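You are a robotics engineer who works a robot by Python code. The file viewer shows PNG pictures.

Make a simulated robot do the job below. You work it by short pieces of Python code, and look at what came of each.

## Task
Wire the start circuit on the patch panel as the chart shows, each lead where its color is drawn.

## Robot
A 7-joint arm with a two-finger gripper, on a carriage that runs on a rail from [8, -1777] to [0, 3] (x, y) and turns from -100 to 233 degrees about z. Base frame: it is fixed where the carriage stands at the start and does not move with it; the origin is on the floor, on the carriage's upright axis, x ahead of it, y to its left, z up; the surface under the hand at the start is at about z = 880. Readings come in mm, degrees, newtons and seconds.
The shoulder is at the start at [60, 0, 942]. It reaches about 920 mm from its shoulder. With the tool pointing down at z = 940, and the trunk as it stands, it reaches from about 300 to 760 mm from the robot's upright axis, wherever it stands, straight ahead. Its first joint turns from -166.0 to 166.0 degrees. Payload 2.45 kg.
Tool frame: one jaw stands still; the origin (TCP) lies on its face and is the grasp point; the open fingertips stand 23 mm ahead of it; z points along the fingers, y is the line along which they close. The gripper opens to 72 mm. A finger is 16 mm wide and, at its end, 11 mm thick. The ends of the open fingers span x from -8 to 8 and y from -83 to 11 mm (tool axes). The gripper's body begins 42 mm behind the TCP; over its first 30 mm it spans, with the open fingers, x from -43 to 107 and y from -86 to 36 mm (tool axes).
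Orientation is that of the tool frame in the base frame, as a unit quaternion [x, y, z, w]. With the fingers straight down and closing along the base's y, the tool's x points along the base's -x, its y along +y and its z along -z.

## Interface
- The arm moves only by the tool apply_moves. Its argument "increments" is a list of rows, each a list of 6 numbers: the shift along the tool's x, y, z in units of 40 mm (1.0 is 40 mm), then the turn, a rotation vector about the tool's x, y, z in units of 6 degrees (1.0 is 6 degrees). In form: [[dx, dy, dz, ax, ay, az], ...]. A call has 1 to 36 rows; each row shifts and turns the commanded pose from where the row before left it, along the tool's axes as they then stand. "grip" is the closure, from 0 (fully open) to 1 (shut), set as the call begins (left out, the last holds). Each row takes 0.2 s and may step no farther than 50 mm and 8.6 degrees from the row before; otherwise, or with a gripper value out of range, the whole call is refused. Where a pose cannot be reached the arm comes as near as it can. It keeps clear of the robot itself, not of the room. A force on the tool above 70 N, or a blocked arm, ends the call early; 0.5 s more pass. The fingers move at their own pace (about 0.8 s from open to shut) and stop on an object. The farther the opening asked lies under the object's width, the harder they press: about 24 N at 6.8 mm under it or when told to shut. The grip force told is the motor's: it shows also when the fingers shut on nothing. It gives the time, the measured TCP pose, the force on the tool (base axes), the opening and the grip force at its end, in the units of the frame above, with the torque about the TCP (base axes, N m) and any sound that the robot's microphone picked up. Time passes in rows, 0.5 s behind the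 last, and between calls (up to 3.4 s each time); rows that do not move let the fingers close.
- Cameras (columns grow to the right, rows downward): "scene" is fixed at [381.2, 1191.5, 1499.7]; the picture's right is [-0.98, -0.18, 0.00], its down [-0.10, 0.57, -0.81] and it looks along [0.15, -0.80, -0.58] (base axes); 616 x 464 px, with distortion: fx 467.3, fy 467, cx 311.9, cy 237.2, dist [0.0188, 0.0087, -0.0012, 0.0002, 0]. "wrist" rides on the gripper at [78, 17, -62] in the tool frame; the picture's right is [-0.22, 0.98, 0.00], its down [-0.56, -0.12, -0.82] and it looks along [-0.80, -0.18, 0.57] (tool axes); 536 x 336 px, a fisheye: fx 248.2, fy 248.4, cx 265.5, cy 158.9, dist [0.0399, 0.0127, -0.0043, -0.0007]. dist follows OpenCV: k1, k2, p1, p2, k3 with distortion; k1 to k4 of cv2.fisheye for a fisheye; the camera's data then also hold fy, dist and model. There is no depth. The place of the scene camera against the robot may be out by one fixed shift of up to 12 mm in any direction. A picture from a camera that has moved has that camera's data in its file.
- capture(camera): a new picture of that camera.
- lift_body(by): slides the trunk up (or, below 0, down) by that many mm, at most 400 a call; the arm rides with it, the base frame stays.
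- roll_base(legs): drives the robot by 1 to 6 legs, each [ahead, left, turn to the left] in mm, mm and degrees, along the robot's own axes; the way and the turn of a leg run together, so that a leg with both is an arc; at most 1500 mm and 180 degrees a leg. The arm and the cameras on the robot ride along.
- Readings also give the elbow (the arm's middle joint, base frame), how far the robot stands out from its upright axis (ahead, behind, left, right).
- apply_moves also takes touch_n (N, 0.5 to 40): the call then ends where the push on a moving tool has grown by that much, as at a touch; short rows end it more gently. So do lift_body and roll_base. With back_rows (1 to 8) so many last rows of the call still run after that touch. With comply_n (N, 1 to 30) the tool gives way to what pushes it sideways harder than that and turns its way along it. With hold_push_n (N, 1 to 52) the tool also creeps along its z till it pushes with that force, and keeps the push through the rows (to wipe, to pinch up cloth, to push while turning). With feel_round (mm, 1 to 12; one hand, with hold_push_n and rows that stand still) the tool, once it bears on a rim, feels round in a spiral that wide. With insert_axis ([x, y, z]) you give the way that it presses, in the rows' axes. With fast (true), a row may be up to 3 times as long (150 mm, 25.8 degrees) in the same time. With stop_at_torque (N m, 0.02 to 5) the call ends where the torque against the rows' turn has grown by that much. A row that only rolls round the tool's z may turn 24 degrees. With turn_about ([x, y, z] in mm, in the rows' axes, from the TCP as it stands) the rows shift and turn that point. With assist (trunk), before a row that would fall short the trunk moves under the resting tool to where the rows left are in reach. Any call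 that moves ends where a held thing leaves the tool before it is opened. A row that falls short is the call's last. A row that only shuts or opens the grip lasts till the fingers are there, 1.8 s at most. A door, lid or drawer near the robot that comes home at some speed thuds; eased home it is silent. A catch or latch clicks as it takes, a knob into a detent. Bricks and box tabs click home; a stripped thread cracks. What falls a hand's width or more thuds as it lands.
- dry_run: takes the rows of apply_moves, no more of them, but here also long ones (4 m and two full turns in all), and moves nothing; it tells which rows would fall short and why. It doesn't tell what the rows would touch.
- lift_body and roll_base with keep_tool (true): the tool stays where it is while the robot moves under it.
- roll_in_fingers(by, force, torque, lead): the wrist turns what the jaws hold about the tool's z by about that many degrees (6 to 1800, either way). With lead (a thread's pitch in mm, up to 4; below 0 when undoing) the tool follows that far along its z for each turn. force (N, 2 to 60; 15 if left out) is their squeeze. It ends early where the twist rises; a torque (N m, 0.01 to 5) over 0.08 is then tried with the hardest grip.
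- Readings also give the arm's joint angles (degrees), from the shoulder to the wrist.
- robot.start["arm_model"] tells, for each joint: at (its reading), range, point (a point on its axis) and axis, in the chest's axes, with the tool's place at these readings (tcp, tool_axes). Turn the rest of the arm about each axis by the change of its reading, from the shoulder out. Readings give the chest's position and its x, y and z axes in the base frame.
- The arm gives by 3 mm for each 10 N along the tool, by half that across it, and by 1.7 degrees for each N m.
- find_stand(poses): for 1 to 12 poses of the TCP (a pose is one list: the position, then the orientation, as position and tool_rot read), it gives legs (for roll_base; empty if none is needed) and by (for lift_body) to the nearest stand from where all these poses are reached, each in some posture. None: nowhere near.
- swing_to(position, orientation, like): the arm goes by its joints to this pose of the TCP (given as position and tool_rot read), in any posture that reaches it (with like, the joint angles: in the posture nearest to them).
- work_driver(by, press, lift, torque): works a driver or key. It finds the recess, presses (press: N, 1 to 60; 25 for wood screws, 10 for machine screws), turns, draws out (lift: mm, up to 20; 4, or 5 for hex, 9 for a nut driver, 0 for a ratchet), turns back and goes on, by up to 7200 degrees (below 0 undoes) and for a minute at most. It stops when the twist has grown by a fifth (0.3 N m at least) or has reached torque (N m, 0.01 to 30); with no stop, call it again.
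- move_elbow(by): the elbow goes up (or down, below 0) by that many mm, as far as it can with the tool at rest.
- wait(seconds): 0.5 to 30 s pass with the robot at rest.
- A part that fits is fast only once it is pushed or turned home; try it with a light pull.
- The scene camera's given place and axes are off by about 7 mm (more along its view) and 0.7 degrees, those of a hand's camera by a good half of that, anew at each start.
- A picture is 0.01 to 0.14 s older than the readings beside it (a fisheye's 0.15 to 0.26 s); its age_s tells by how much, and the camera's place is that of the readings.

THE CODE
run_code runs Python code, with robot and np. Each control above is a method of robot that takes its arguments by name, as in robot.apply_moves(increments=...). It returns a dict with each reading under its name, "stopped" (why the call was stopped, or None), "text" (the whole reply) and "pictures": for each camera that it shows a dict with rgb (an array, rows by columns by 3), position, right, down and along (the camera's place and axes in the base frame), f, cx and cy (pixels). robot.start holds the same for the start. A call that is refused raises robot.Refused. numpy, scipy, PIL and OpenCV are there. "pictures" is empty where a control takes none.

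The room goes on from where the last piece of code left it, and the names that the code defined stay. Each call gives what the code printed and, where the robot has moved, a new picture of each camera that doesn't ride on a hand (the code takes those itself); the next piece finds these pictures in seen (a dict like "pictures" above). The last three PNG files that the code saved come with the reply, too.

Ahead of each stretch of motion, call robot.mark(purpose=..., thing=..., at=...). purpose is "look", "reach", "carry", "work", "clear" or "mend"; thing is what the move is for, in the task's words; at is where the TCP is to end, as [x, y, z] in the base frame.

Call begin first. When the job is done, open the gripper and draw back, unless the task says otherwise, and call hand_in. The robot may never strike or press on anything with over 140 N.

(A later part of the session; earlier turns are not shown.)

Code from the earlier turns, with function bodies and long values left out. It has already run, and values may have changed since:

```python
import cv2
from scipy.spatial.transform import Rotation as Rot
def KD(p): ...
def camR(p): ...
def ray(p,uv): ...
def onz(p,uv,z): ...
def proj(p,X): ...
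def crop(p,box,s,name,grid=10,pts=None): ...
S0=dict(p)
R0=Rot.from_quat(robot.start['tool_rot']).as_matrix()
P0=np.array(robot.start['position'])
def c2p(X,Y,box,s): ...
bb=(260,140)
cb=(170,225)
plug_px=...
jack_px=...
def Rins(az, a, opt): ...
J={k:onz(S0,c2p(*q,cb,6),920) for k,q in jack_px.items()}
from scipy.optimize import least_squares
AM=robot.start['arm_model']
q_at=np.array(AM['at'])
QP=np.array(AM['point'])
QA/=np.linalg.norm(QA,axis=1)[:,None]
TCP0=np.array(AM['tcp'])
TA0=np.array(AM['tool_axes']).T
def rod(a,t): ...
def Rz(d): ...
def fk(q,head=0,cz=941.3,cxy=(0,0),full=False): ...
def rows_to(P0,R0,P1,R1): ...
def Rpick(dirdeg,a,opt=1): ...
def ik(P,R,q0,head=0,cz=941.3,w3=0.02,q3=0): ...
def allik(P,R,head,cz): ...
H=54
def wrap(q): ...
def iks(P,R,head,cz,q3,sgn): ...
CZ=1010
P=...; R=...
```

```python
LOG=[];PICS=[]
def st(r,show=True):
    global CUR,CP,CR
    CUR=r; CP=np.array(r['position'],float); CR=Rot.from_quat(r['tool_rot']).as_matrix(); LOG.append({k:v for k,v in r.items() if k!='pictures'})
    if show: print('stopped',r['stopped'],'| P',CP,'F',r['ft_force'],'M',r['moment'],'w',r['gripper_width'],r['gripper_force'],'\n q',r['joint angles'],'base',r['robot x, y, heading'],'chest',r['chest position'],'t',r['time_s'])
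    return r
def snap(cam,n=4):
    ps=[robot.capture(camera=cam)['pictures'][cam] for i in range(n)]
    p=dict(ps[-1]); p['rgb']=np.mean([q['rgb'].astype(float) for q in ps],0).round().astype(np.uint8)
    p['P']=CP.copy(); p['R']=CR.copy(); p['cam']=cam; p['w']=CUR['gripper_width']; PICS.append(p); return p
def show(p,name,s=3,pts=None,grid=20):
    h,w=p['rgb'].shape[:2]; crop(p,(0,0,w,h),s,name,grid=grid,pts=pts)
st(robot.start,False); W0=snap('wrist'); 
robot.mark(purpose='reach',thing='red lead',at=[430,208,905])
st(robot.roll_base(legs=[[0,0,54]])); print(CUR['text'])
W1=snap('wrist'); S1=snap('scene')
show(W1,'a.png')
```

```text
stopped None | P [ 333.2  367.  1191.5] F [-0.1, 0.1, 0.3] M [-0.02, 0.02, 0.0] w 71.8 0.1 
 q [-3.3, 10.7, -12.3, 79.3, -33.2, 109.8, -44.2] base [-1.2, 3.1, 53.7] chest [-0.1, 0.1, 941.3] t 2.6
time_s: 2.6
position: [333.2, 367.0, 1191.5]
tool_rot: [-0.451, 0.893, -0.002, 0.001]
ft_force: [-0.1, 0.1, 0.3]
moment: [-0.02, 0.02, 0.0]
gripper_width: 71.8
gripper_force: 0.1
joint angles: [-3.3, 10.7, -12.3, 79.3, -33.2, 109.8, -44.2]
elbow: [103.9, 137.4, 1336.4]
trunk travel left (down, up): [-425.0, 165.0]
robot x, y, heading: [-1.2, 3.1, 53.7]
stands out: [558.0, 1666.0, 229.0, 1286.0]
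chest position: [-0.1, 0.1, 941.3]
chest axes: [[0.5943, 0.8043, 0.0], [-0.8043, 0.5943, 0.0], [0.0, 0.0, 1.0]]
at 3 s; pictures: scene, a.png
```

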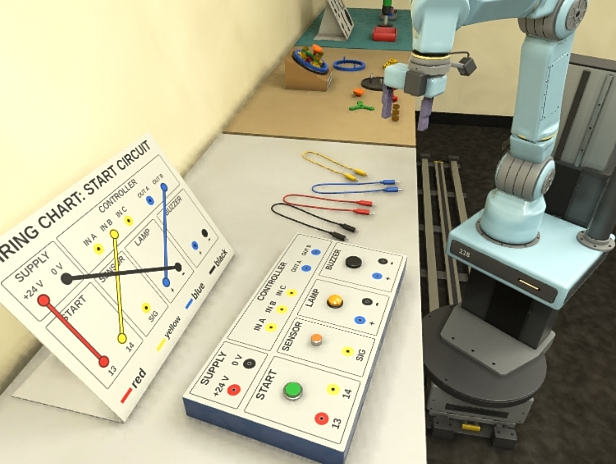

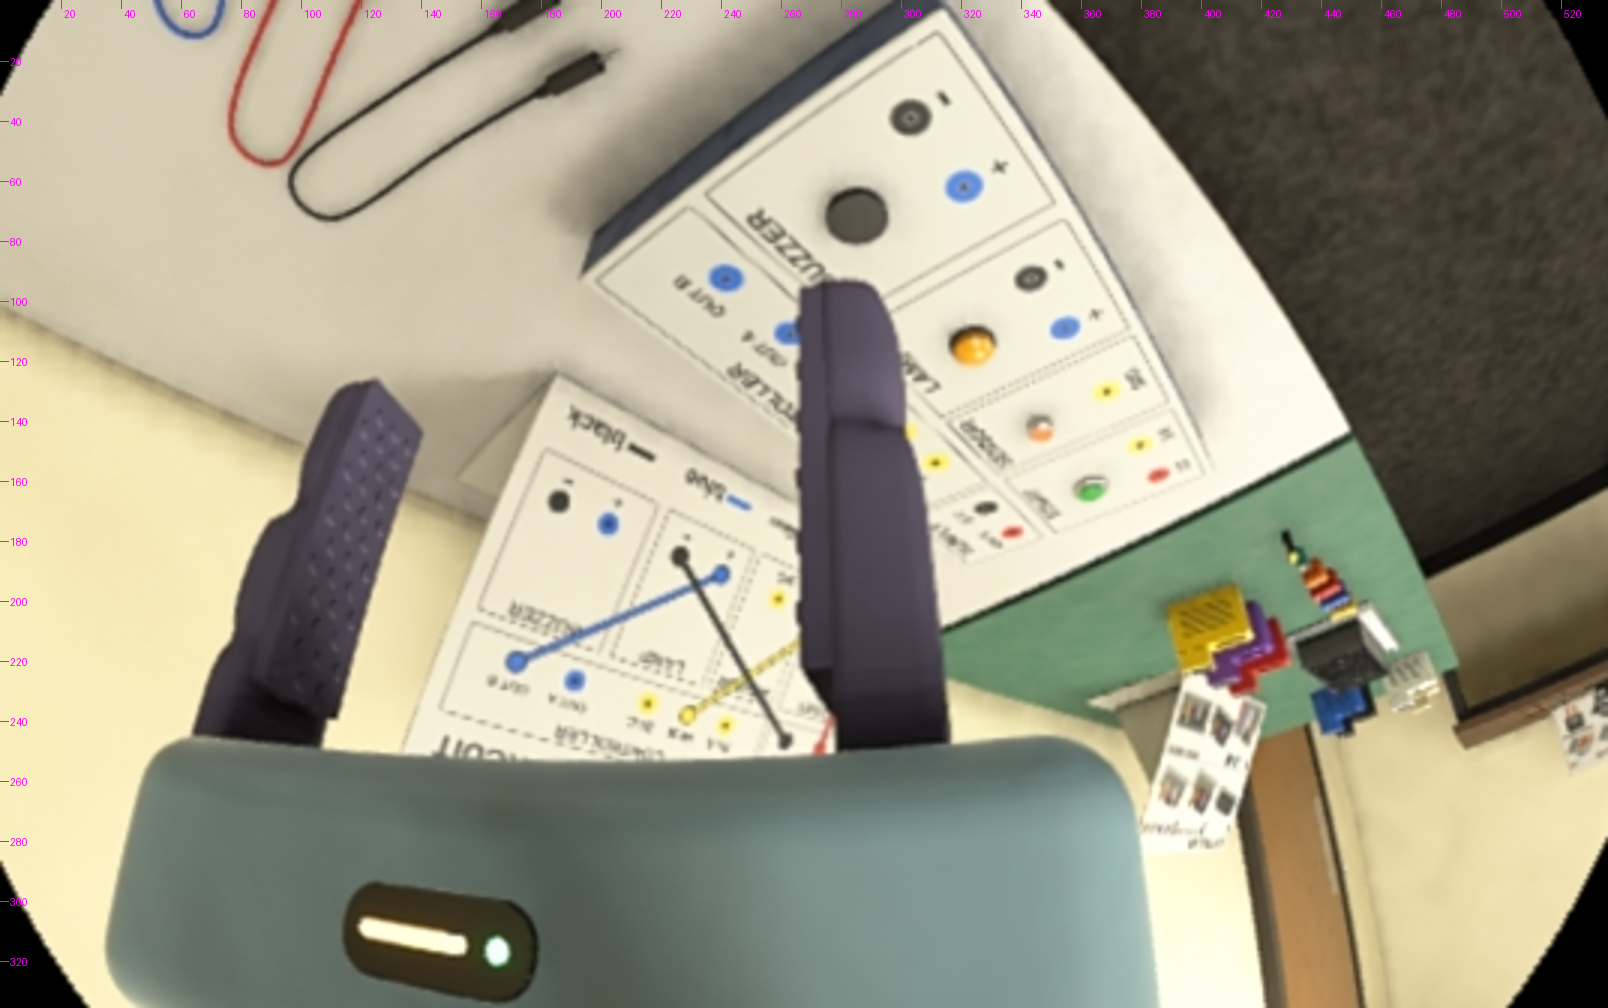

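```python
def T2W(p,t): return p['P']+np.atleast_2d(t)@p['R'].T
fc=[[8,0,23],[-8,0,23],[8,11,23],[8,-71.8,23],[-8,-71.8,23],[8,-82.8,23],[8,0,0],[8,0,-23],[8,-71.8,-23],[-8,-71.8,-23]]
pts=proj(W1,T2W(W1,fc)); print(pts)
crop(W1,(60,80,330,260),6,'a.png',pts=pts)
crop(S1,(375,20,485,140),12,'b.png',pts=proj(S1,T2W(S1,fc[:6]+[[78,17,-62],[-43,36,-42],[-43,-86,-42],[0,36,-42],[0,-86,-42]])))
print([(W['R'].T@(W['position']-W['P'])) for W in (W0,W1)])
print([(W['R'].T@camR(W)).round(4) for W in (W0,W1)])
```

```text
[[262.8   96.68]
 [270.08 120.48]
 [286.84  92.69]
 [134.13 124.08]
 [149.56 141.9 ]
 [119.65 127.81]
 [262.59 135.24]
 [262.37 187.23]
 [106.16 201.05]
 [128.01 215.36]]
[array([ 78.77,  16.66, -63.1 ]), array([ 80.04,  17.1 , -63.18])]
[array([[-0.22, -0.56, -0.8 ],
       [ 0.98, -0.13, -0.18],
       [-0.  , -0.82,  0.57]]), array([[-0.22, -0.56, -0.8 ],
       [ 0.98, -0.13, -0.18],
       [-0.  , -0.82,  0.57]])]
at 3 s; pictures: a.png, b.png
```

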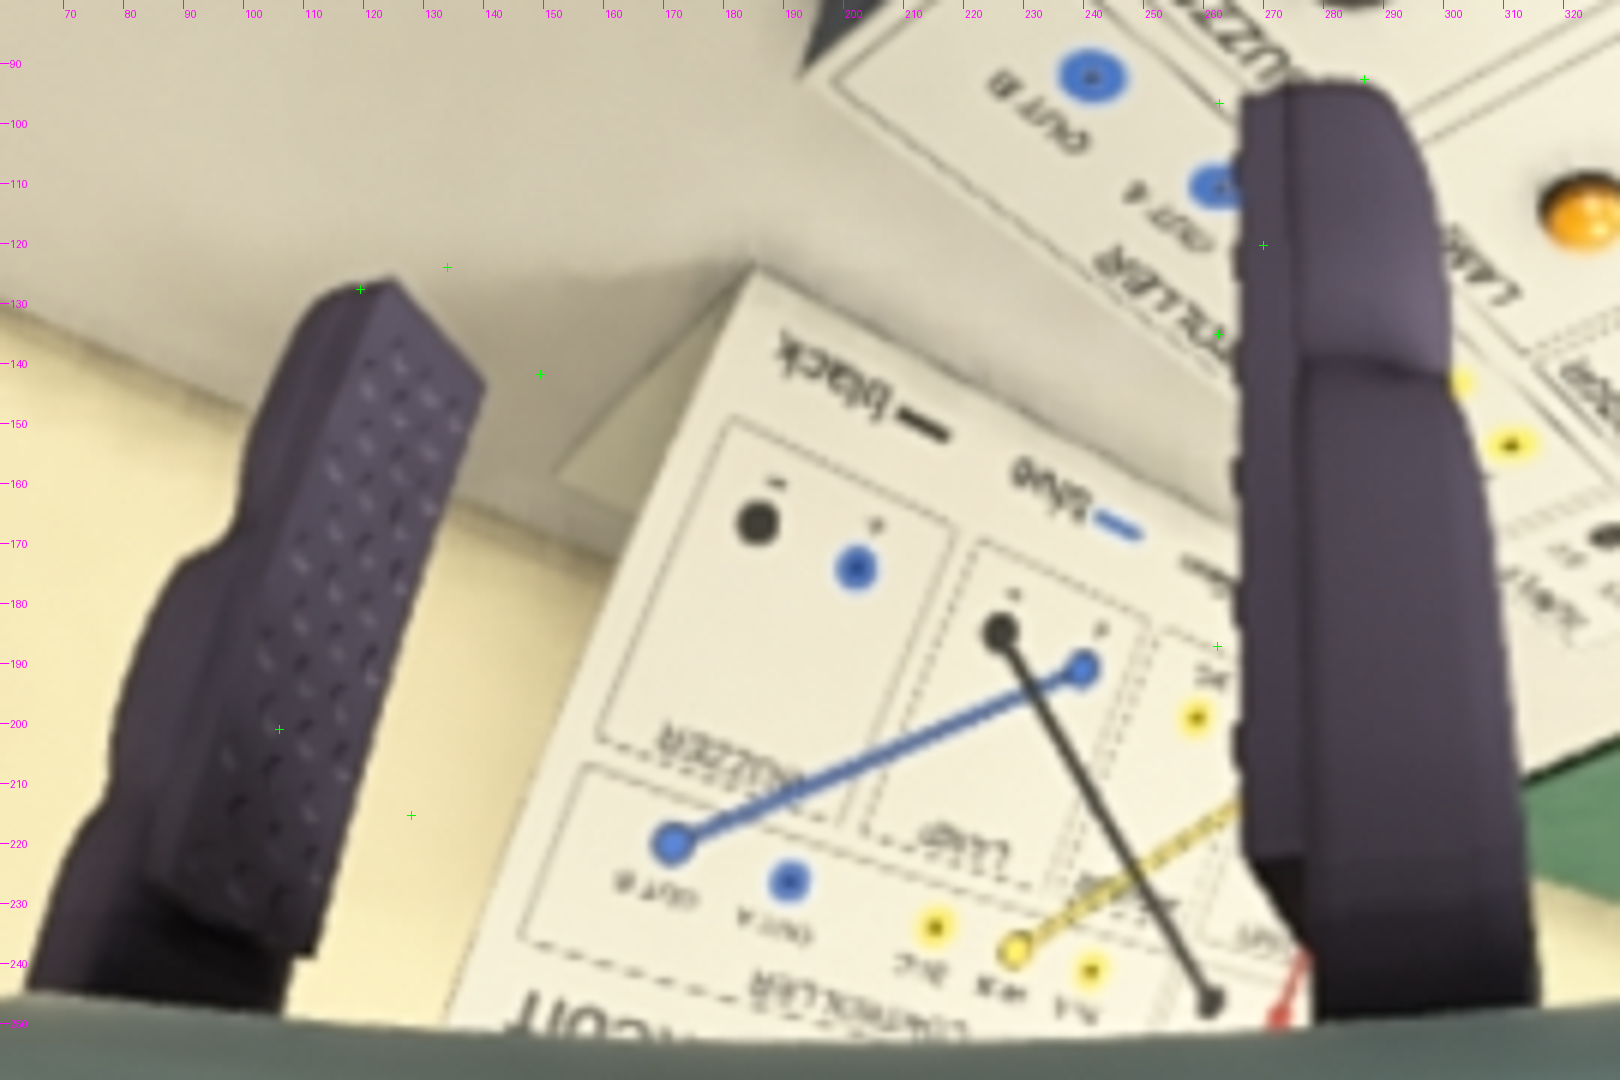

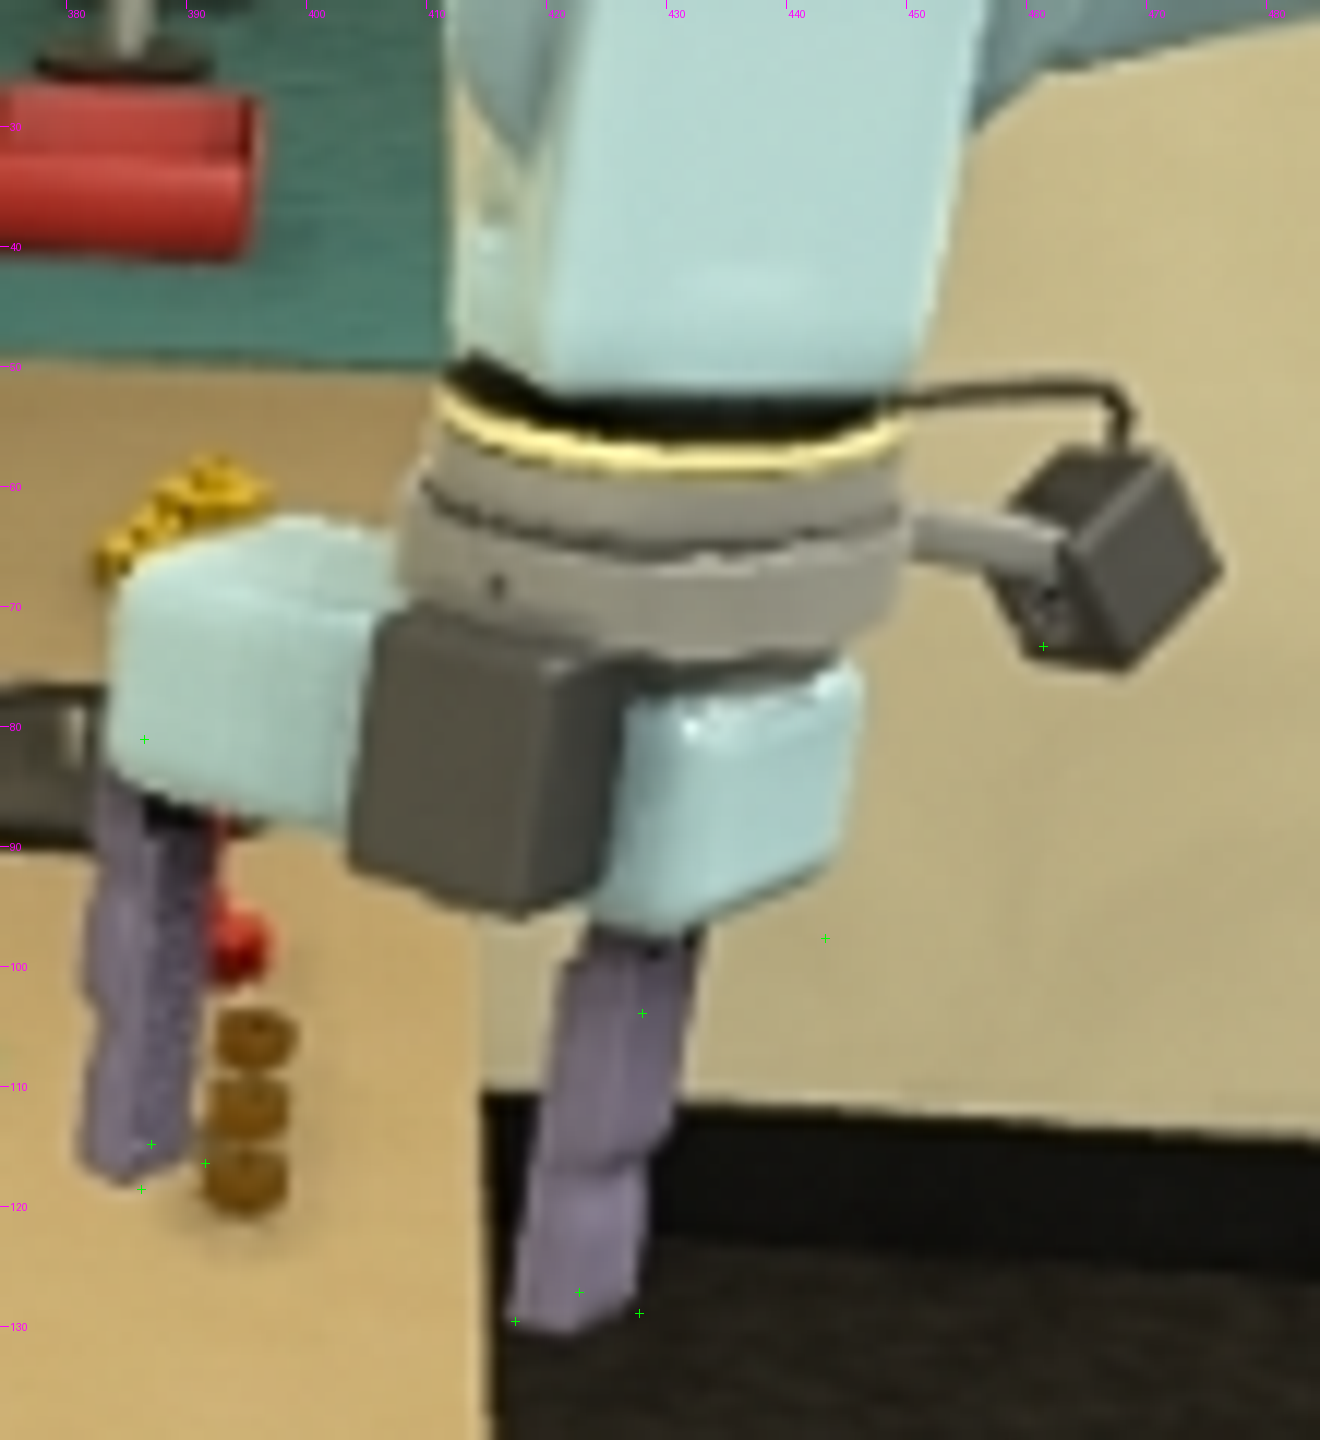

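```python
from scipy import ndimage as ndi
def rect(p,c,z,half=18,res=.25,projf=None):
    g=np.arange(-half,half+1e-6,res); X,Y=np.meshgrid(c[0]+g,c[1]+g)
    uv=(projf or proj)(p,np.c_[X.ravel(),Y.ravel(),np.full(X.size,z)]).reshape(*X.shape,2).astype(np.float32)
    return cv2.remap(p['rgb'],uv[...,0],uv[...,1],cv2.INTER_CUBIC),X,Y
def jackpix(p,uv,z=920):
    c=onz(p,uv,z)
    for it in range(2):
        im,X,Y=rect(p,c,z,14); im=im.astype(float); r=np.hypot(X-c[0],Y-c[1])
        bg=np.median(im[(r>12)&(r<14)],0); fg=np.median(im[(r>5)&(r<7.5)],0)
        t=((im-bg)@(fg-bg))/((fg-bg)@(fg-bg)); m=ndi.binary_fill_holes((t>.5)|(r<5)); m=ndi.binary_opening(m,iterations=6)
        lab,n=ndi.label(m); m=lab==lab[lab.shape[0]//2,lab.shape[1]//2]
        c=np.array([X[m].mean(),Y[m].mean(),z]); dia=2*np.sqrt(m.sum()*.0625/np.pi)
    return proj(p,c)[0],dia
OBS=[]  # (picture, point name, uv, sigma)
S0['cam']='scene'; S0['P']=P0; S0['R']=R0
for k,q in jack_px.items():
    uv,d=jackpix(S0,c2p(*q,cb,6)); OBS.append((S0,k,uv,.2)); print(k,uv,round(d,1),end='; ')
print()
w1={'B-':(910,117),'B+':(964,186),'OUTB':(726,278),'L-':(1030,278),'L+':(1065,328),'SIG':(1106,391),'14':(1140,445),'13':(1159,475),'24V':(1012,532),'0V':(986,508),'INA':(936,462)}
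for k,q in w1.items():
    uv,d=jackpix(W1,c2p(*q,(0,0),3)); OBS.append((W1,k,uv,.2)); print(k,uv,round(d,1),(onz(W1,uv,920)-J[k])[:2],end='; ')
TOBS=[] # (picture, tool point, uv, sigma)
wb=(60,80)
TOBS+=[(W1,[8,.5,23],c2p(1241,96,wb,6),.7),(W1,[8,-72.3,23],c2p(395,276,wb,6),.7),(W1,[-8,-72.3,23],c2p(488,385,wb,6),.7)]
TOBS+=[(S1,[-8,.5,23],c2p(505,1320,(375,20),12),.7),(S1,[8,-72.3,23],c2p(192,1160,(375,20),12),.8),(S1,[-8,-72.3,23],c2p(125,1187,(375,20),12),.8),(S0,[0,9,23],c2p(475,890,(320,0),14),.7)]
CT0=np.array([78,17,-62.]); CR0=W0['R'].T@camR(W0)
print(CR0.round(4).tolist(),(W1['R'].T@camR(W1)).round(4).tolist())
for r in LOG:
    p,Rr=fk(r['joint angles'],r['robot x, y, heading'][2],r['chest position'][2]); print(p-r['position'],np.degrees(Rot.from_matrix(Rr@Rot.from_quat(r['tool_rot']).as_matrix().T).as_rotvec()))
```

```text
24V [233.39 389.4 ] 19.4; 0V [248.92 363.21] 19.3; INA [270.57 326.85] 19.5; INB [281.39 308.93] 19.6; INC [291.15 292.39] 19.4; OUTA [305.8  267.83] 19.2; OUTB [315.36 251.71] 19.0; 13 [321.2  418.11] 19.3; 14 [332.61 388.91] 19.4; SIG [347.29 350.82] 19.4; L+ [359.49 319.64] 18.9; L- [366.73 301.2 ] 18.9; B+ [376.69 275.49] 19.0; B- [382.44 260.78] 18.9; 
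B- [303.09  38.84] 19.8 [-7.29 21.84]; B+ [320.9   61.77] 19.7 [-6.82 23.78]; OUTB [241.58  92.32] 19.6 [-2.52 23.14]; L- [343.19  92.4 ] 19.5 [-6.4  27.49]; L+ [354.57 108.97] 19.4 [-6.36 29.29]; SIG [368.44 129.97] 19.2 [-5.86 32.41]; 14 [379.58 147.88] 18.6 [-5.32 35.28]; 13 [385.69 157.94] 19.1 [-5.28 37.51]; 24V [337.   176.98] 18.9 [-0.6  37.49]; 0V [328.22 168.87] 19.5 [-1.1  35.83]; INA [311.59 153.59] 18.9 [-2.   32.63]; [[-0.2186, -0.5588, -0.8], [0.9758, -0.1263, -0.1784], [-0.0014, -0.8196, 0.5729]] [[-0.2188, -0.5593, -0.7996], [0.9758, -0.1283, -0.1773], [-0.0034, -0.819, 0.5738]]
[-0.37 -2.04 -0.87] [-0.03 -0.01 -0.34]
[-1.35  0.7  -0.37] [0.14 0.17 0.09]
at 3 s; pictures: none, as the robot has not moved
```

```python
crop(W1,(40,0,220,100),9,'a.png')
crop(W0,(340,0,536,130),8,'b.png')
crop(S0,(150,215,260,430),6,'c.png')
```

```text
at 3 s; pictures: a.png, b.png, c.png
```

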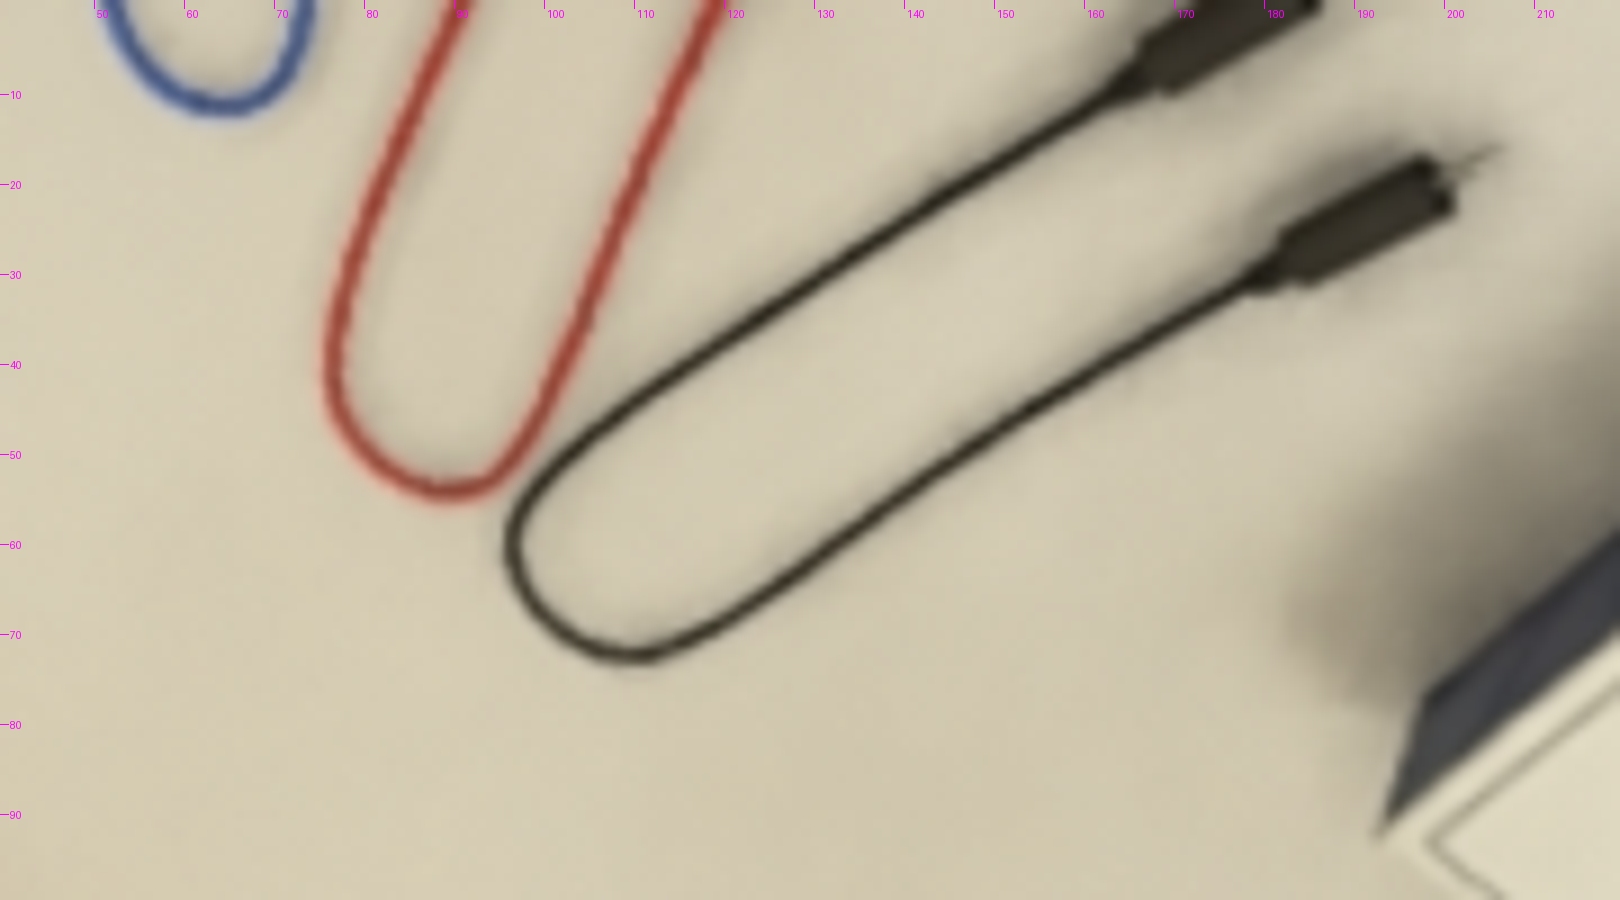

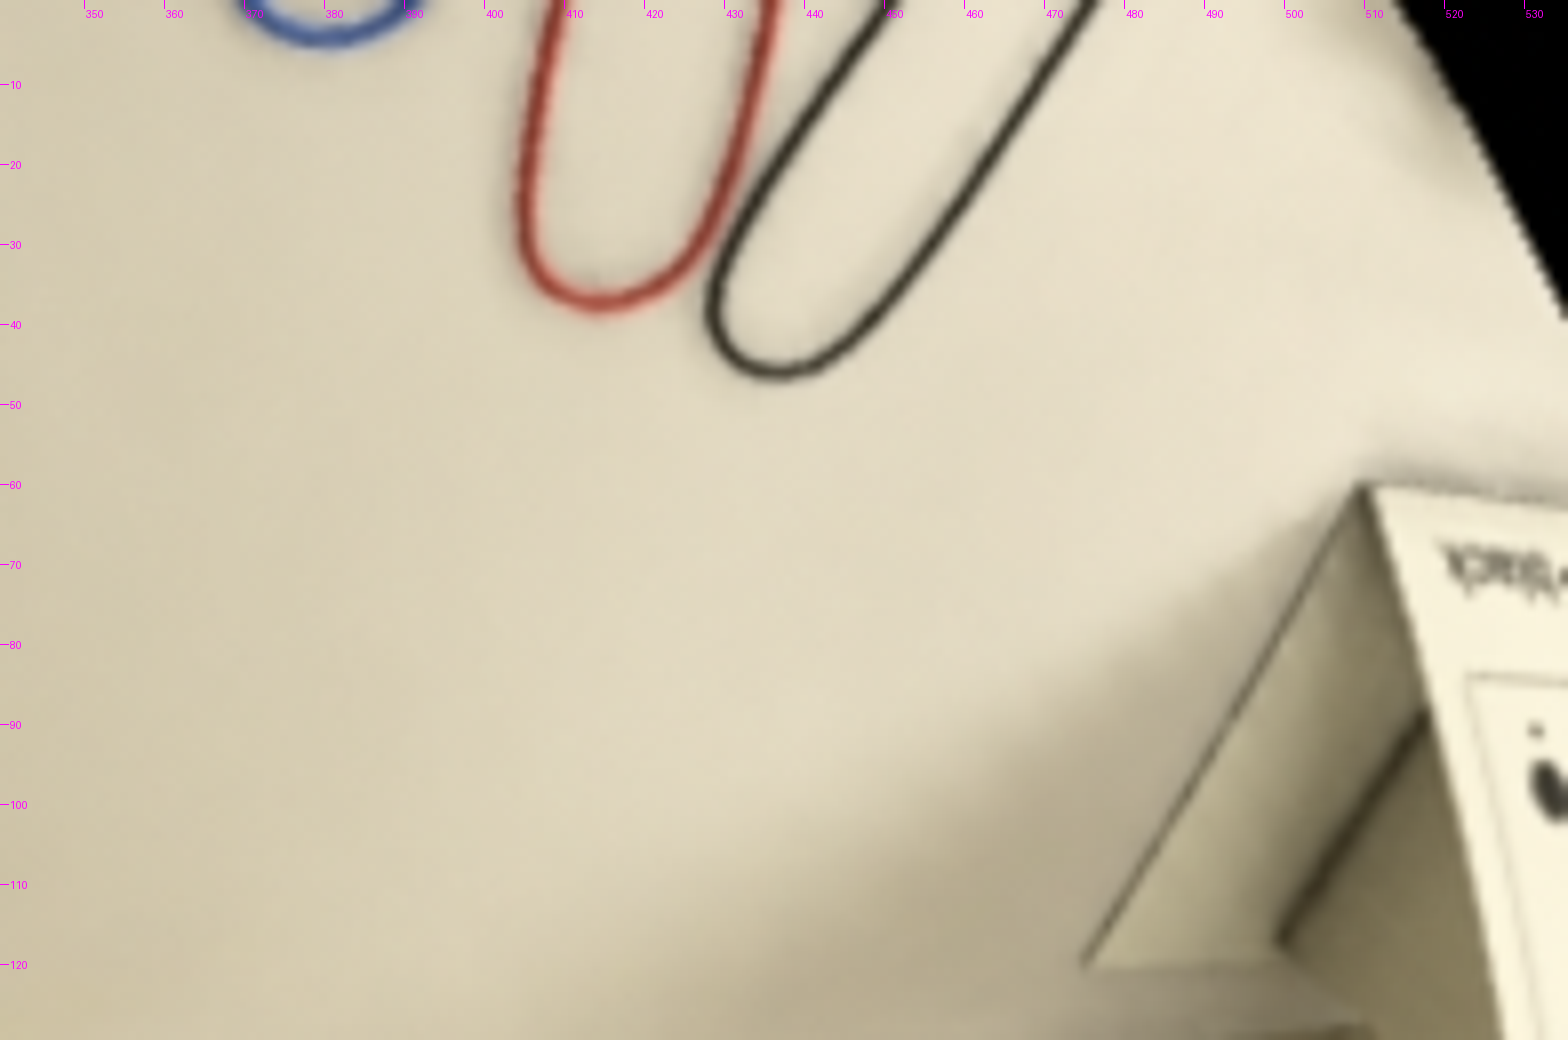

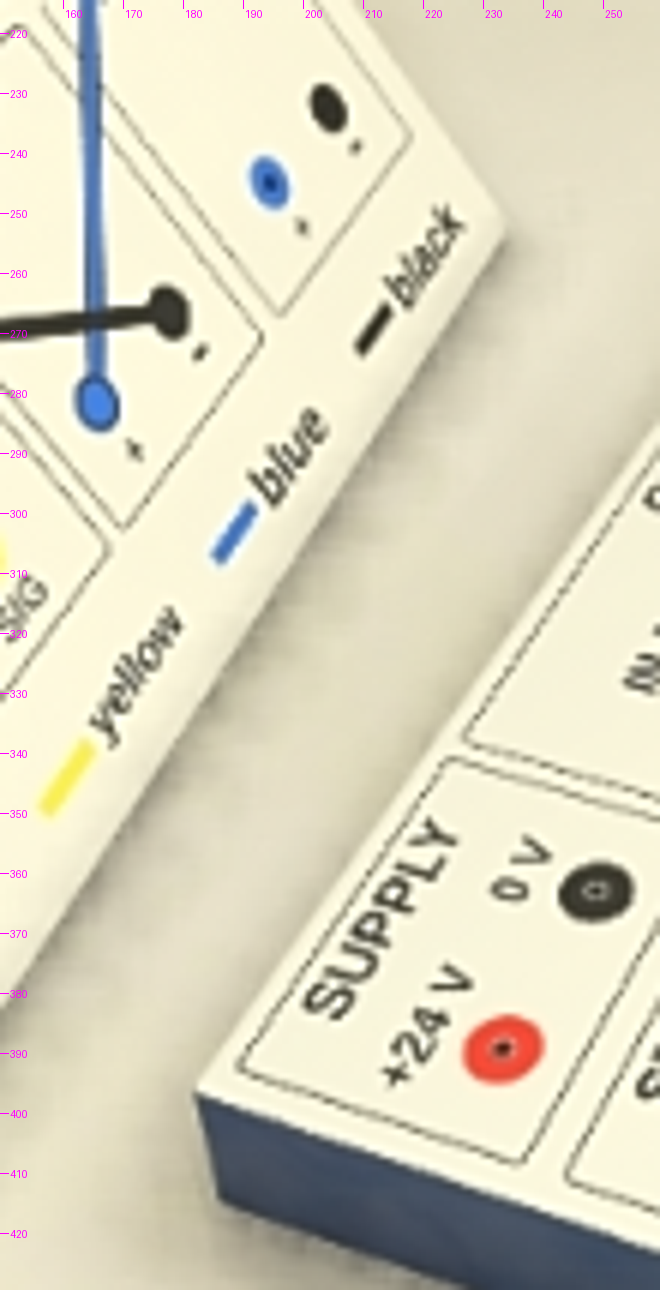

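```python
for k,(a,b) in {'cB-':((328,108),(758,522)),'cB+':((270,182),(856,568)),'cL-':((169,313),(1000,632)),'cL+':((97,402),(1082,667))}.items():
    OBS+=[(S0,k,c2p(*a,(150,215),6),.4),(W1,k,c2p(*b,wb,6),.4)]
for k,(a,b) in {'cOUTB':((492,562),(673,843)),'cOUTA':((450,601),(789,881)),'cINC':((386,662),(935,927)),'cINB':((343,702),(1015,950)),'cINA':((295,746),(1090,970)),'c0V':((200,836),(1211,1001)),'cSIG':((439,923),(1197,717))}.items():
    OBS+=[(S0,k,c2p(*a,(0,0),3),.5),(W1,k,c2p(*b,wb,6),.4)]
OBS+=[(S0,'ccorner',c2p(510,232,(150,215),6),.8),(W1,'ccorner',c2p(757,262,wb,6),.6),(W0,'ccorner',c2p(1362,483,(340,0),8),.6)]
OBS+=[(W1,'cback',c2p(550,474,wb,6),1.),(W0,'cback',c2p(1083,965,(340,0),8),1.)]
OBS+=[(S0,'p_blkroot',c2p(848,985,bb,10),.6),(W1,'p_blkroot',c2p(1440,184,(40,0),9),.6),(S0,'p_blkend',c2p(695,928,bb,10),.8),(W1,'p_blkend',c2p(1245,285,(40,0),9),.8),(S0,'p_blkend2',c2p(795,845,bb,10),.8),(W1,'p_blkend2',c2p(1103,98,(40,0),9),.8)]
def loopc(p,apex_uv,dirdeg,col,z=882):
    a=onz(p,apex_uv,z); d=np.array([np.cos(np.radians(dirdeg)),np.sin(np.radians(dirdeg)),0]); c=a+d*18
    for it in range(3):
        pts=[]
        for t in np.radians(np.arange(-70,71,10)+dirdeg+180):
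            rr=np.arange(10,25,.25); X=c+np.outer(rr,[np.cos(t),np.sin(t),0]); uv=proj(p,X).astype(np.float32)
            v=cv2.remap(p['rgb'],uv[None,:,0],uv[None,:,1],cv2.INTER_CUBIC)[0].astype(float)
            s={'blk':-v.sum(1),'red':v[:,0]-v[:,1],'blu':v[:,2]-v[:,0],'yel':v[:,0]-v[:,2]}[col]
            w=np.clip(s-(s.min()+.6*(s.max()-s.min())),0,None); pts.append((X*w[:,None]).sum(0)/w.sum())
        pts=np.array(pts); s=least_squares(lambda x:np.hypot(*(pts[:,:2]-x).T)-18,c[:2],loss='soft_l1'); c=np.r_[s.x,z]
    return proj(p,c)[0],c
for col,dd,obs in [('blk',157,[(S0,c2p(118,680,bb,10)),(W0,c2p(770,370,(340,0),8)),(W1,c2p(545,615,(40,0),9))]),('red',179,[(S0,c2p(235,590,bb,10)),(W0,c2p(600,303,(340,0),8)),(W1,c2p(430,490,(40,0),9))]),('yel',147,[(S0,c2p(445,130,bb,10)),(W0,c2p(765,170,(0,0),3))])]:
    for pic,uv in obs:
        u,c=loopc(pic,uv,dd,col); print(col,c); OBS.append((pic,'l_'+col,u,.6))
OBS+=[(W1,'t_c4',c2p(1425,692,(40,0),9),.8),(W1,'P_c4',c2p(1380,835,(40,0),9),.8),(S0,'P_c4',c2p(757,40,cb,6),1.),(S0,'P_c1',c2p(195,1092,(150,215),6),.6),(S0,'t_c1',c2p(219,1198,(150,215),6),.6)]
CAL=dict(wt=np.zeros(3),wr=np.zeros(3),st=np.zeros(3),sr=np.zeros(3),hp=930.,ht=880.)
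PT={}
ZOBS=[] # (name, value, sigma)
def fixcam(p,cal=None,dp=None):
    cal=cal or CAL; q=dict(p)
    if p['cam']=='scene':
        Rm=Rot.from_rotvec(np.radians(cal['sr'])).as_matrix()@camR(p); pos=np.array(p['position'])+cal['st']
    else:
        # mean of the camera's given place and the one from the TCP reading
        Rg=Rot.from_matrix([camR(p),p['R']@CR0]).mean().as_matrix(); pos=.5*(np.array(p['position'])+p['P']+p['R']@CT0)
        Rt=Rg@CR0.T
        Rm=Rt@Rot.from_rotvec(np.radians(cal['wr'])).as_matrix()@CR0; pos=pos+Rt@cal['wt']
        if dp is not None: Rm=Rot.from_rotvec(np.radians(dp[3:])).as_matrix()@Rm; pos=pos+dp[:3]
    q['position']=pos; q['right'],q['down'],q['along']=Rm.T; return q
def toolcam(p,cal=None):
    cal=cal or CAL; q=dict(p); Rm=Rot.from_rotvec(np.radians(cal['wr'])).as_matrix()@CR0
    q['position']=CT0+cal['wt']; q['right'],q['down'],q['along']=Rm.T; return q
def kind(n): return 'panel' if (n in jack_px or n.startswith('P_')) else {'l_':'loop','p_':'plug','t_':'tbl'}.get(n[:2],'free')
def BA(verbose=True):
    names=sorted({o[1] for o in OBS}); pics=[]
    for o in OBS:
        if not any(o[0] is q for q in pics): pics.append(o[0])
    wp=[q for q in pics if q['cam']=='wrist']
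    x0=list(CAL['wt'])+list(CAL['wr'])+list(CAL['st'])+list(CAL['sr'])+[CAL['hp'],CAL['ht']]+[0]*(6*len(wp)); idx={}
    for n in names:
        if n not in PT:
            o=[o for o in OBS if o[1]==n][0]; PT[n]=onz(o[0],o[2],{'panel':CAL['hp'],'free':950}.get(kind(n),883))
        idx[n]=len(x0); x0+=list(PT[n][:3 if kind(n)=='free' else 2])
    def un(x):
        cal=dict(wt=x[0:3],wr=x[3:6],st=x[6:9],sr=x[9:12],hp=x[12],ht=x[13]); pt={}
        for n in names:
            i=idx[n]; k=kind(n); pt[n]=x[i:i+3] if k=='free' else np.r_[x[i:i+2],{'panel':x[12],'loop':x[13]+1.8,'plug':x[13]+6,'tbl':x[13]}[k]]
        return cal,pt
    groups=[[o for o in OBS if o[0] is q] for q in pics]
    def f(x,det=False):
        cal,pt=un(x); r=[x[0:3]/2.5,x[3:6]/.3,x[6:9]/8,x[9:12]/.5,[(x[13]-880)/5]]; D=[]
        for q,g in zip(pics,groups):
            dp=None
            if q['cam']=='wrist':
                j=[i for i,w_ in enumerate(wp) if w_ is q][0]; dp=x[14+6*j:20+6*j]; r+=[dp[:3]/.6,dp[3:]/.1]
            e=proj(fixcam(q,cal,dp),[pt[o[1]] for o in g])-np.array([o[2] for o in g]); r.append((e/np.array([o[3] for o in g])[:,None]).ravel())
            D+=[(o[1],q['cam'],ee) for o,ee in zip(g,e)]
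        for q,t,uv,s in TOBS:
            e=(proj(toolcam(q,cal),t)[0] if q['cam']=='wrist' else proj(fixcam(q,cal),T2W(q,t))[0])-uv; r.append(e/s); D.append((str(t),q['cam'],e))
        for n in names:
            if n.startswith('t_c'): r.append((pt[n][:2]-pt['P_'+n[2:]][:2])/.3)
        for n,v,s in ZOBS: r.append([(cal[n]-v)/s])
        return D if det else np.concatenate(r)
    s=least_squares(f,np.array(x0,float),loss='soft_l1',f_scale=2); cal,pt=un(s.x); CAL.update(cal); PT.update(pt)
    sd=np.sqrt(np.diag(np.linalg.pinv(s.jac.T@s.jac)))
    for j,q in enumerate(wp): q['dp']=s.x[14+6*j:20+6*j]
    if verbose:
        print('cost',round(s.cost,1),'n',len(s.fun)-len(s.x),{k:np.round(v,2) for k,v in CAL.items()}); print('sd',sd[:14])
        print([(a,b,c.round(1).tolist()) for a,b,c in f(s.x,True) if np.abs(c).max()>.9])
        print('dp',[q['dp'].round(2).tolist() for q in wp])
BA()
for k in jack_px: print(k,PT[k],np.hypot(*PT[k][:2]).round(1))
print(PT['ccorner'],PT['cback'])
```

```text
blk [641.98 227.41 882.  ]
blk [637.14 230.26 882.  ]
blk [637.41 226.65 882.  ]
red [622.82 179.44 882.  ]
red [617.65 183.02 882.  ]
red [618.49 178.74 882.  ]
yel [623.99 -85.55 882.  ]
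yel [617.88 -91.17 882.  ]
cost 24.7 n 72 {'wt': array([-4.53, -2.06,  6.06]), 'wr': array([-0.05,  0.02,  0.05]), 'st': array([ 2.05, 20.87,  2.27]), 'sr': array([-0.29,  0.4 , -0.19]), 'hp': np.float64(925.91), 'ht': np.float64(876.74)}
sd [0.48 0.46 0.53 0.12 0.13 0.17 2.93 5.11 2.7  0.11 0.13 0.17 1.46 1.57]
[('P_c1', 'scene', [-0.5, -1.4]), ('t_c1', 'scene', [0.5, 1.4]), ('[-8, -72.3, 23]', 'wrist', [1.6, 0.6]), ('[-8, 0.5, 23]', 'scene', [-1.1, -0.4]), ('[0, 9, 23]', 'scene', [1.2, 0.1])]
dp [[0.43, -0.49, 0.12, -0.03, -0.04, -0.17], [-0.06, 0.27, 0.11, 0.05, 0.0, 0.07]]
24V [567.11 809.87 925.91] 988.7
0V [558.49 759.76 925.91] 942.9
INA [544.51 679.67 925.91] 870.9
INB [536.65 634.47 925.91] 831.0
INC [528.97 589.22 925.91] 791.8
OUTA [515.97 514.3  925.91] 728.5
OUTB [506.4  459.47 925.91] 683.8
13 [433.76 832.79 925.91] 939.0
14 [425.02 782.69 925.91] 890.6
SIG [412.06 707.38 925.91] 818.6
L+ [399.54 635.15 925.91] 750.4
L- [391.17 587.07 925.91] 705.5
B+ [378.24 512.14 925.91] 636.7
B- [369.94 464.16 925.91] 593.6
[691.52 435.36 877.87] [883.52 419.4  878.85]
at 3 s; pictures: none, as the robot has not moved
```

```python
Rm1=Rpick(179,15); Pm1=np.array([430,210,1000.])
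def chain(poses,P=None,R=None,maxrot=60):
    P=CP if P is None else P; R=CR if R is None else R; rows=[]
    for P1,R1 in poses:
        rows.append(rows_to(P,R,P1,R1)); P,R=P1,R1
    return rows
pre=[(np.array([400,300,1100.]),Rz(-80)@CR),(np.array([420,250,1050.]),Rz(-160)@CR),(Pm1,Rm1)]
print(robot.dry_run(increments=chain(pre))['text'])
for a in (10,15,20):
  for dist in (978,982,985,988,991,994):
    R=Rins(55,a,1); zc=941.3-201.6*np.sin(np.radians(a))
    P=np.array([dist*np.cos(np.radians(55)),dist*np.sin(np.radians(55)),zc])-R@np.array([0,-6,20])
    Pm=P-R[:,2]*150+[0,0,50]
    r=robot.dry_run(increments=chain(pre+[(Pm,Rins(70,a+10,1)),(P,R)]))
    print(a,dist,r['text'].replace('\n',' | '))
print(r.keys())
# grey block corners from the scene picture
Sc=fixcam(S1)
def on_tool_plane(p,pic,uv,ax,val):
    v=pic['R'].T@ray(p,uv); o=pic['R'].T@(p['position']-pic['P']); return o+v*(val-o[ax])/v[ax]
for q in [(348,868),(520,915),(380,618),(548,665)]: print(on_tool_plane(Sc,S1,c2p(*q,(375,20),12),0,-43))
for q in [(665,935),(835,860),(110,770),(700,700)]: print(on_tool_plane(Sc,S1,c2p(*q,(375,20),12),1,36 if q[0]>200 else -86))
```

```text
every row is in reach
10 978 every row is in reach
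10 982 every row is in reach
10 985 every row is in reach
10 988 every row is in reach
10 991 every row is in reach
10 994 every row is in reach
15 978 every row is in reach
15 982 every row is in reach
15 985 every row is in reach
15 988 every row is in reach
15 991 every row is in reach
15 994 would fall short: row 5 (row 5: the arm is stretched; short by 7.0 mm and 1.0 degrees; no clear posture reaches the last pose from here; with assist the robot looks for a place from which the rows are in reach)
20 978 every row is in reach
20 982 every row is in reach
20 985 every row is in reach
20 988 would fall short: row 5 (row 5: the arm is stretched; short by 5.0 mm and 1.0 degrees; no clear posture reaches the last pose from here; with assist the robot looks for a place from which the rows are in reach)
20 991 would fall short: row 5 (row 5: the arm is stretched; short by 8.0 mm and 1.0 degrees; no clear posture reaches the last pose from here; with assist the robot looks for a place from which the rows are in reach)
20 994 would fall short: row 5 (row 5: the arm is stretched; short by 15.0 mm and 2.0 degrees; no clear posture reaches the last pose from here; with assist the robot looks for a place from which the rows are in reach)
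dict_keys(['stopped', 'text', 'would fall short', 'pictures'])
[-43.   -11.64 -50.27]
[-43.    18.23 -50.97]
[-43.   -11.63 -85.14]
[-43.    16.85 -84.93]
[-33.6   36.   -50.48]
[  7.42  36.   -51.88]
[ -4.14 -86.   -38.82]
[-34.39  36.   -82.75]
at 3 s; pictures: scene
```

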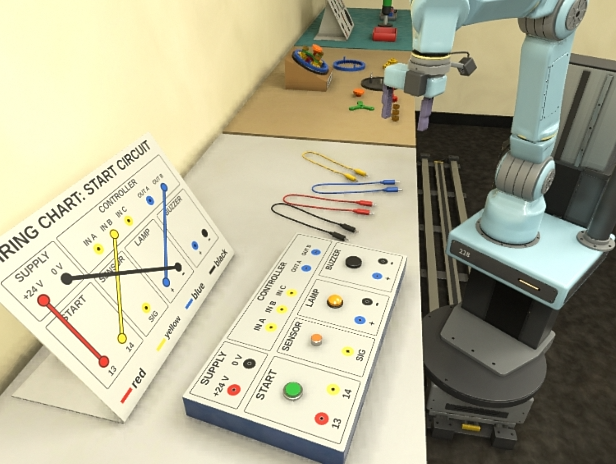

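```python
from scipy.interpolate import CubicSpline, PchipInterpolator
from scipy.spatial.transform import RotationSpline
def path(wps,P=None,R=None,vmax=40,wmax=7.5,ease=True,nmin=2):
    """smooth rows through waypoints [(P,R),...]; returns rows and poses"""
    P=CP if P is None else P; R=CR if R is None else R
    Ps=np.array([P]+[w[0] for w in wps],float); Rs=Rot.from_matrix([R]+[w[1] for w in wps])
    seg=[max(np.linalg.norm(Ps[i+1]-Ps[i])/vmax,np.degrees((Rs[i].inv()*Rs[i+1]).magnitude())/wmax,1e-3) for i in range(len(wps))]
    t=np.r_[0,np.cumsum(seg)]; fp=PchipInterpolator(t,Ps); fr=RotationSpline(t,Rs)
    tt=np.linspace(0,t[-1],400); pp=fp(tt); rr=fr(tt)
    ds=np.maximum(np.linalg.norm(np.diff(pp,axis=0),axis=1)/vmax,np.degrees((rr[:-1].inv()*rr[1:]).magnitude())/wmax); s=np.r_[0,np.cumsum(ds+1e-9)]
    n=max(nmin,int(np.ceil(s[-1]+(1.2 if ease else 0))))
    w=np.ones(n)
    if ease and n>=3:
        w[0]=w[-1]=.4
    u=np.interp(np.cumsum(w)/w.sum()*s[-1],s,tt); rows=[];poses=[]
    for x in u:
        P1=fp(x);R1=fr(x).as_matrix(); rows.append([float(v) for v in rows_to(P,R,P1,R1)]); poses.append((P1,R1)); P,R=P1,R1
    return rows,poses
def go(wps,grip=None,check=True,vmax=40,wmax=7.5,ease=True,nmin=2,tail=0,**kw):
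    rows,poses=path(wps,vmax=vmax,wmax=wmax,ease=ease,nmin=nmin); rows+= [[0.]*6]*tail
    if check:
        if len(rows)<=36: t=robot.dry_run(increments=rows)['text']
        else: t=robot.dry_run(increments=chain(poses[1::2]+[poses[-1]]))['text']
        if 'every row is in reach' not in t: print('NOT MOVED',t); return None
    k=int(np.ceil(len(rows)/36)); m=int(np.ceil(len(rows)/k))
    for i in range(k):
        a=dict(increments=rows[i*m:(i+1)*m],**kw)
        if grip is not None: a['grip']=grip
        r=st(robot.apply_moves(**a),show=(i==k-1))
        if r['stopped']: print(r['text']); break
    print(' rows',len(rows),'err',CP-wps[-1][0],np.degrees(Rot.from_matrix(CR@wps[-1][1].T).as_rotvec()))
    return r
def cam(p): return fixcam(p,dp=p.get('dp'))
Wc=cam(W1); Sc=cam(S0)
X=[onz(Wc,c2p(*q,(40,0),9),CAL['ht']+6) for q in [(1503,148),(1440,184),(1292,258),(1245,285),(1423,155),(1457,213)]]
print('pin',np.linalg.norm(X[0]-X[1]),'body',np.linalg.norm(X[2]-X[1]),'relief',np.linalg.norm(X[2]-X[3]),'dia',np.linalg.norm(X[4]-X[5]))
PL={}
for k,v in plug_px.items():
    X=[onz(Sc,c2p(*q,bb,10),CAL['ht']+6) for q in v]; d=X[1]-X[0]; PL[k]=(X[1],np.degrees(np.arctan2(d[1],d[0]))); print(k,X[0],X[1],round(PL[k][1],1))
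robot.mark(purpose='reach',thing='red lead',at=[443,215,900])
go([(np.array([385,335,1140.]),Rz(-65)@CR),(np.array([432,285,1060.]),Rz(-135)@CR)],grip=0.55)
W2=snap('wrist'); S2=snap('scene'); show(W2,'a.png')
```

```text
pin 13.158554742802874 body 31.037936651442514 relief 10.652112517145689 dia 12.14311789981769
yel_far [477.95  -8.39 882.74] [438.1   18.51 882.74] 146.0
yel_near [500.99  28.8  882.74] [464.42  52.64 882.74] 146.9
blu_far [396.47  54.31 882.74] [355.81  44.77 882.74] -166.8
blu_near [387.31  95.22 882.74] [346.4   85.74 882.74] -166.9
red_far [451.99 173.41 882.74] [409.57 174.38 882.74] 178.7
red_near [454.34 216.33 882.74] [412.65 216.47 882.74] 179.8
blk_far [478.98 283.94 882.74] [441.19 301.34 882.74] 155.3
blk_near [497.35 322.98 882.74] [459.52 339.15 882.74] 156.9
stopped None | P [ 432.6  285.6 1059.9] F [0.1, 0.2, -0.1] M [0.01, -0.01, 0.0] w 31.9 0.1 
 q [-4.9, 18.3, -36.1, 95.6, -12.3, 83.2, 77.2] base [-1.2, 3.1, 53.7] chest [-0.1, 0.1, 941.3] t 7.1
 rows 20 err [ 0.6  0.6 -0.1] [ 0.25  0.17 -0.08]
at 7 s; pictures: scene, a.png
```

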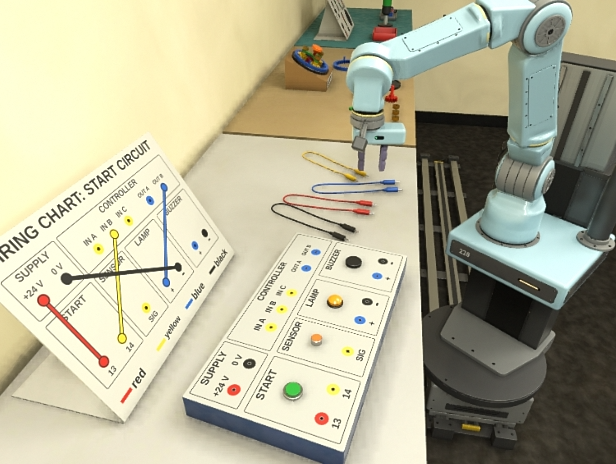

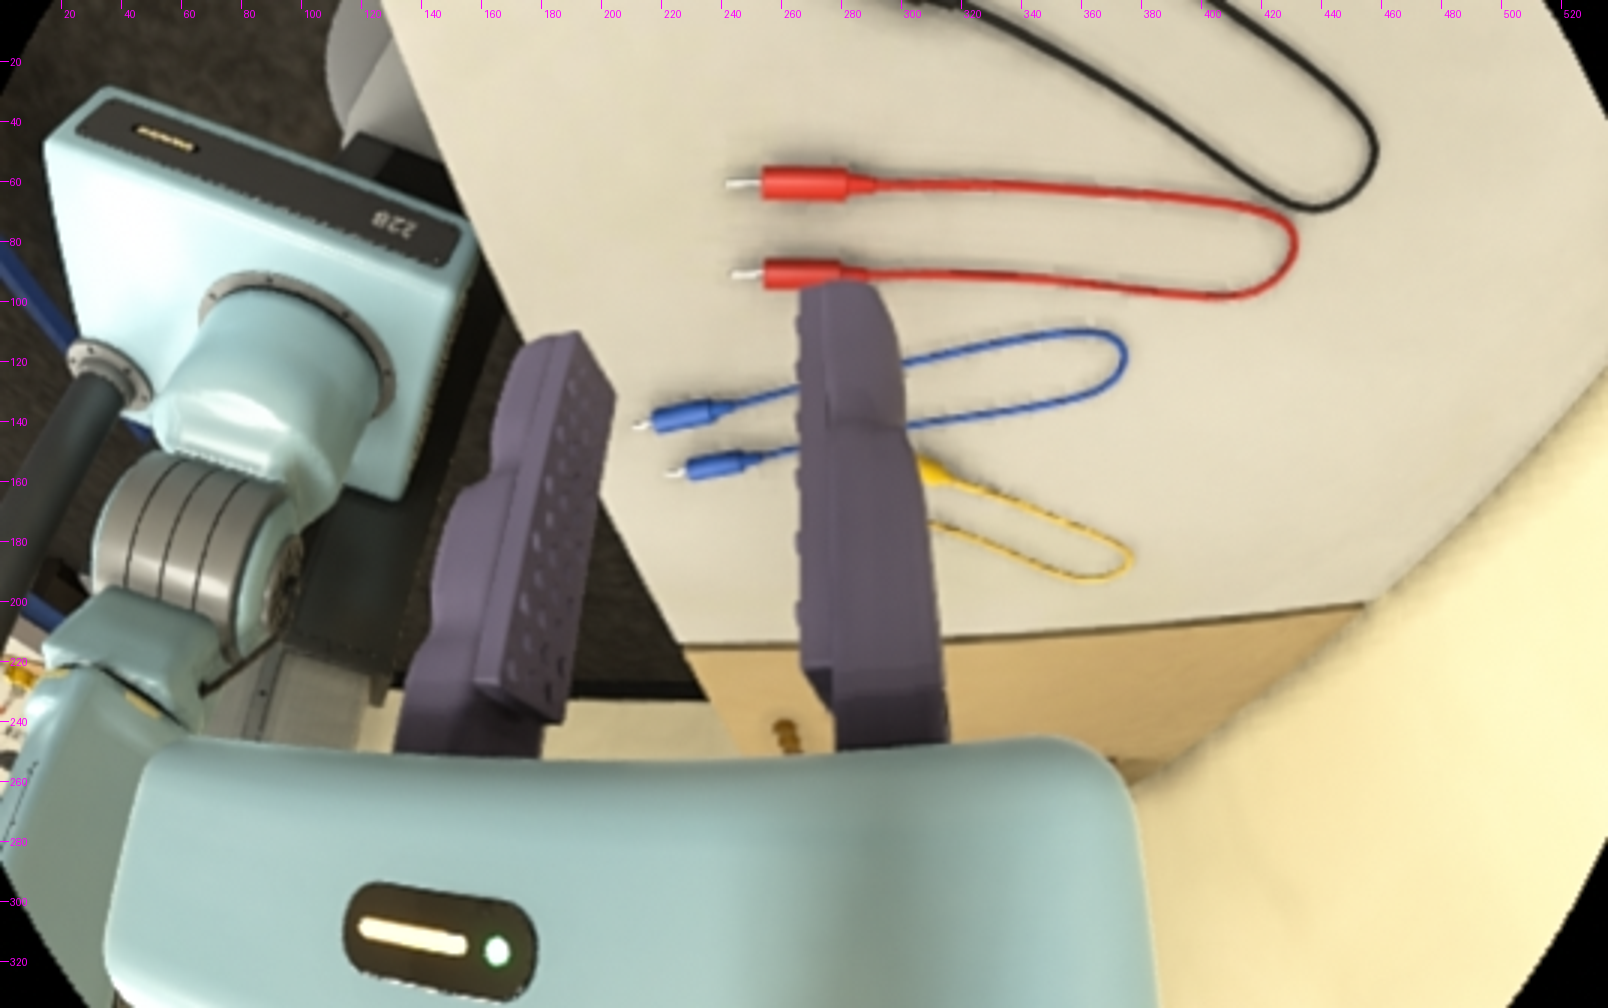

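```python
crop(W2,(180,45,310,170),10,'a.png')
crop(S2,(340,105,410,185),14,'b.png',pts=proj(cam(S2),T2W(S2,[[8,0,23],[8,-31.9,23],[8,11,23],[8,-42.9,23]])))
```

```text
at 7 s; pictures: a.png, b.png
```

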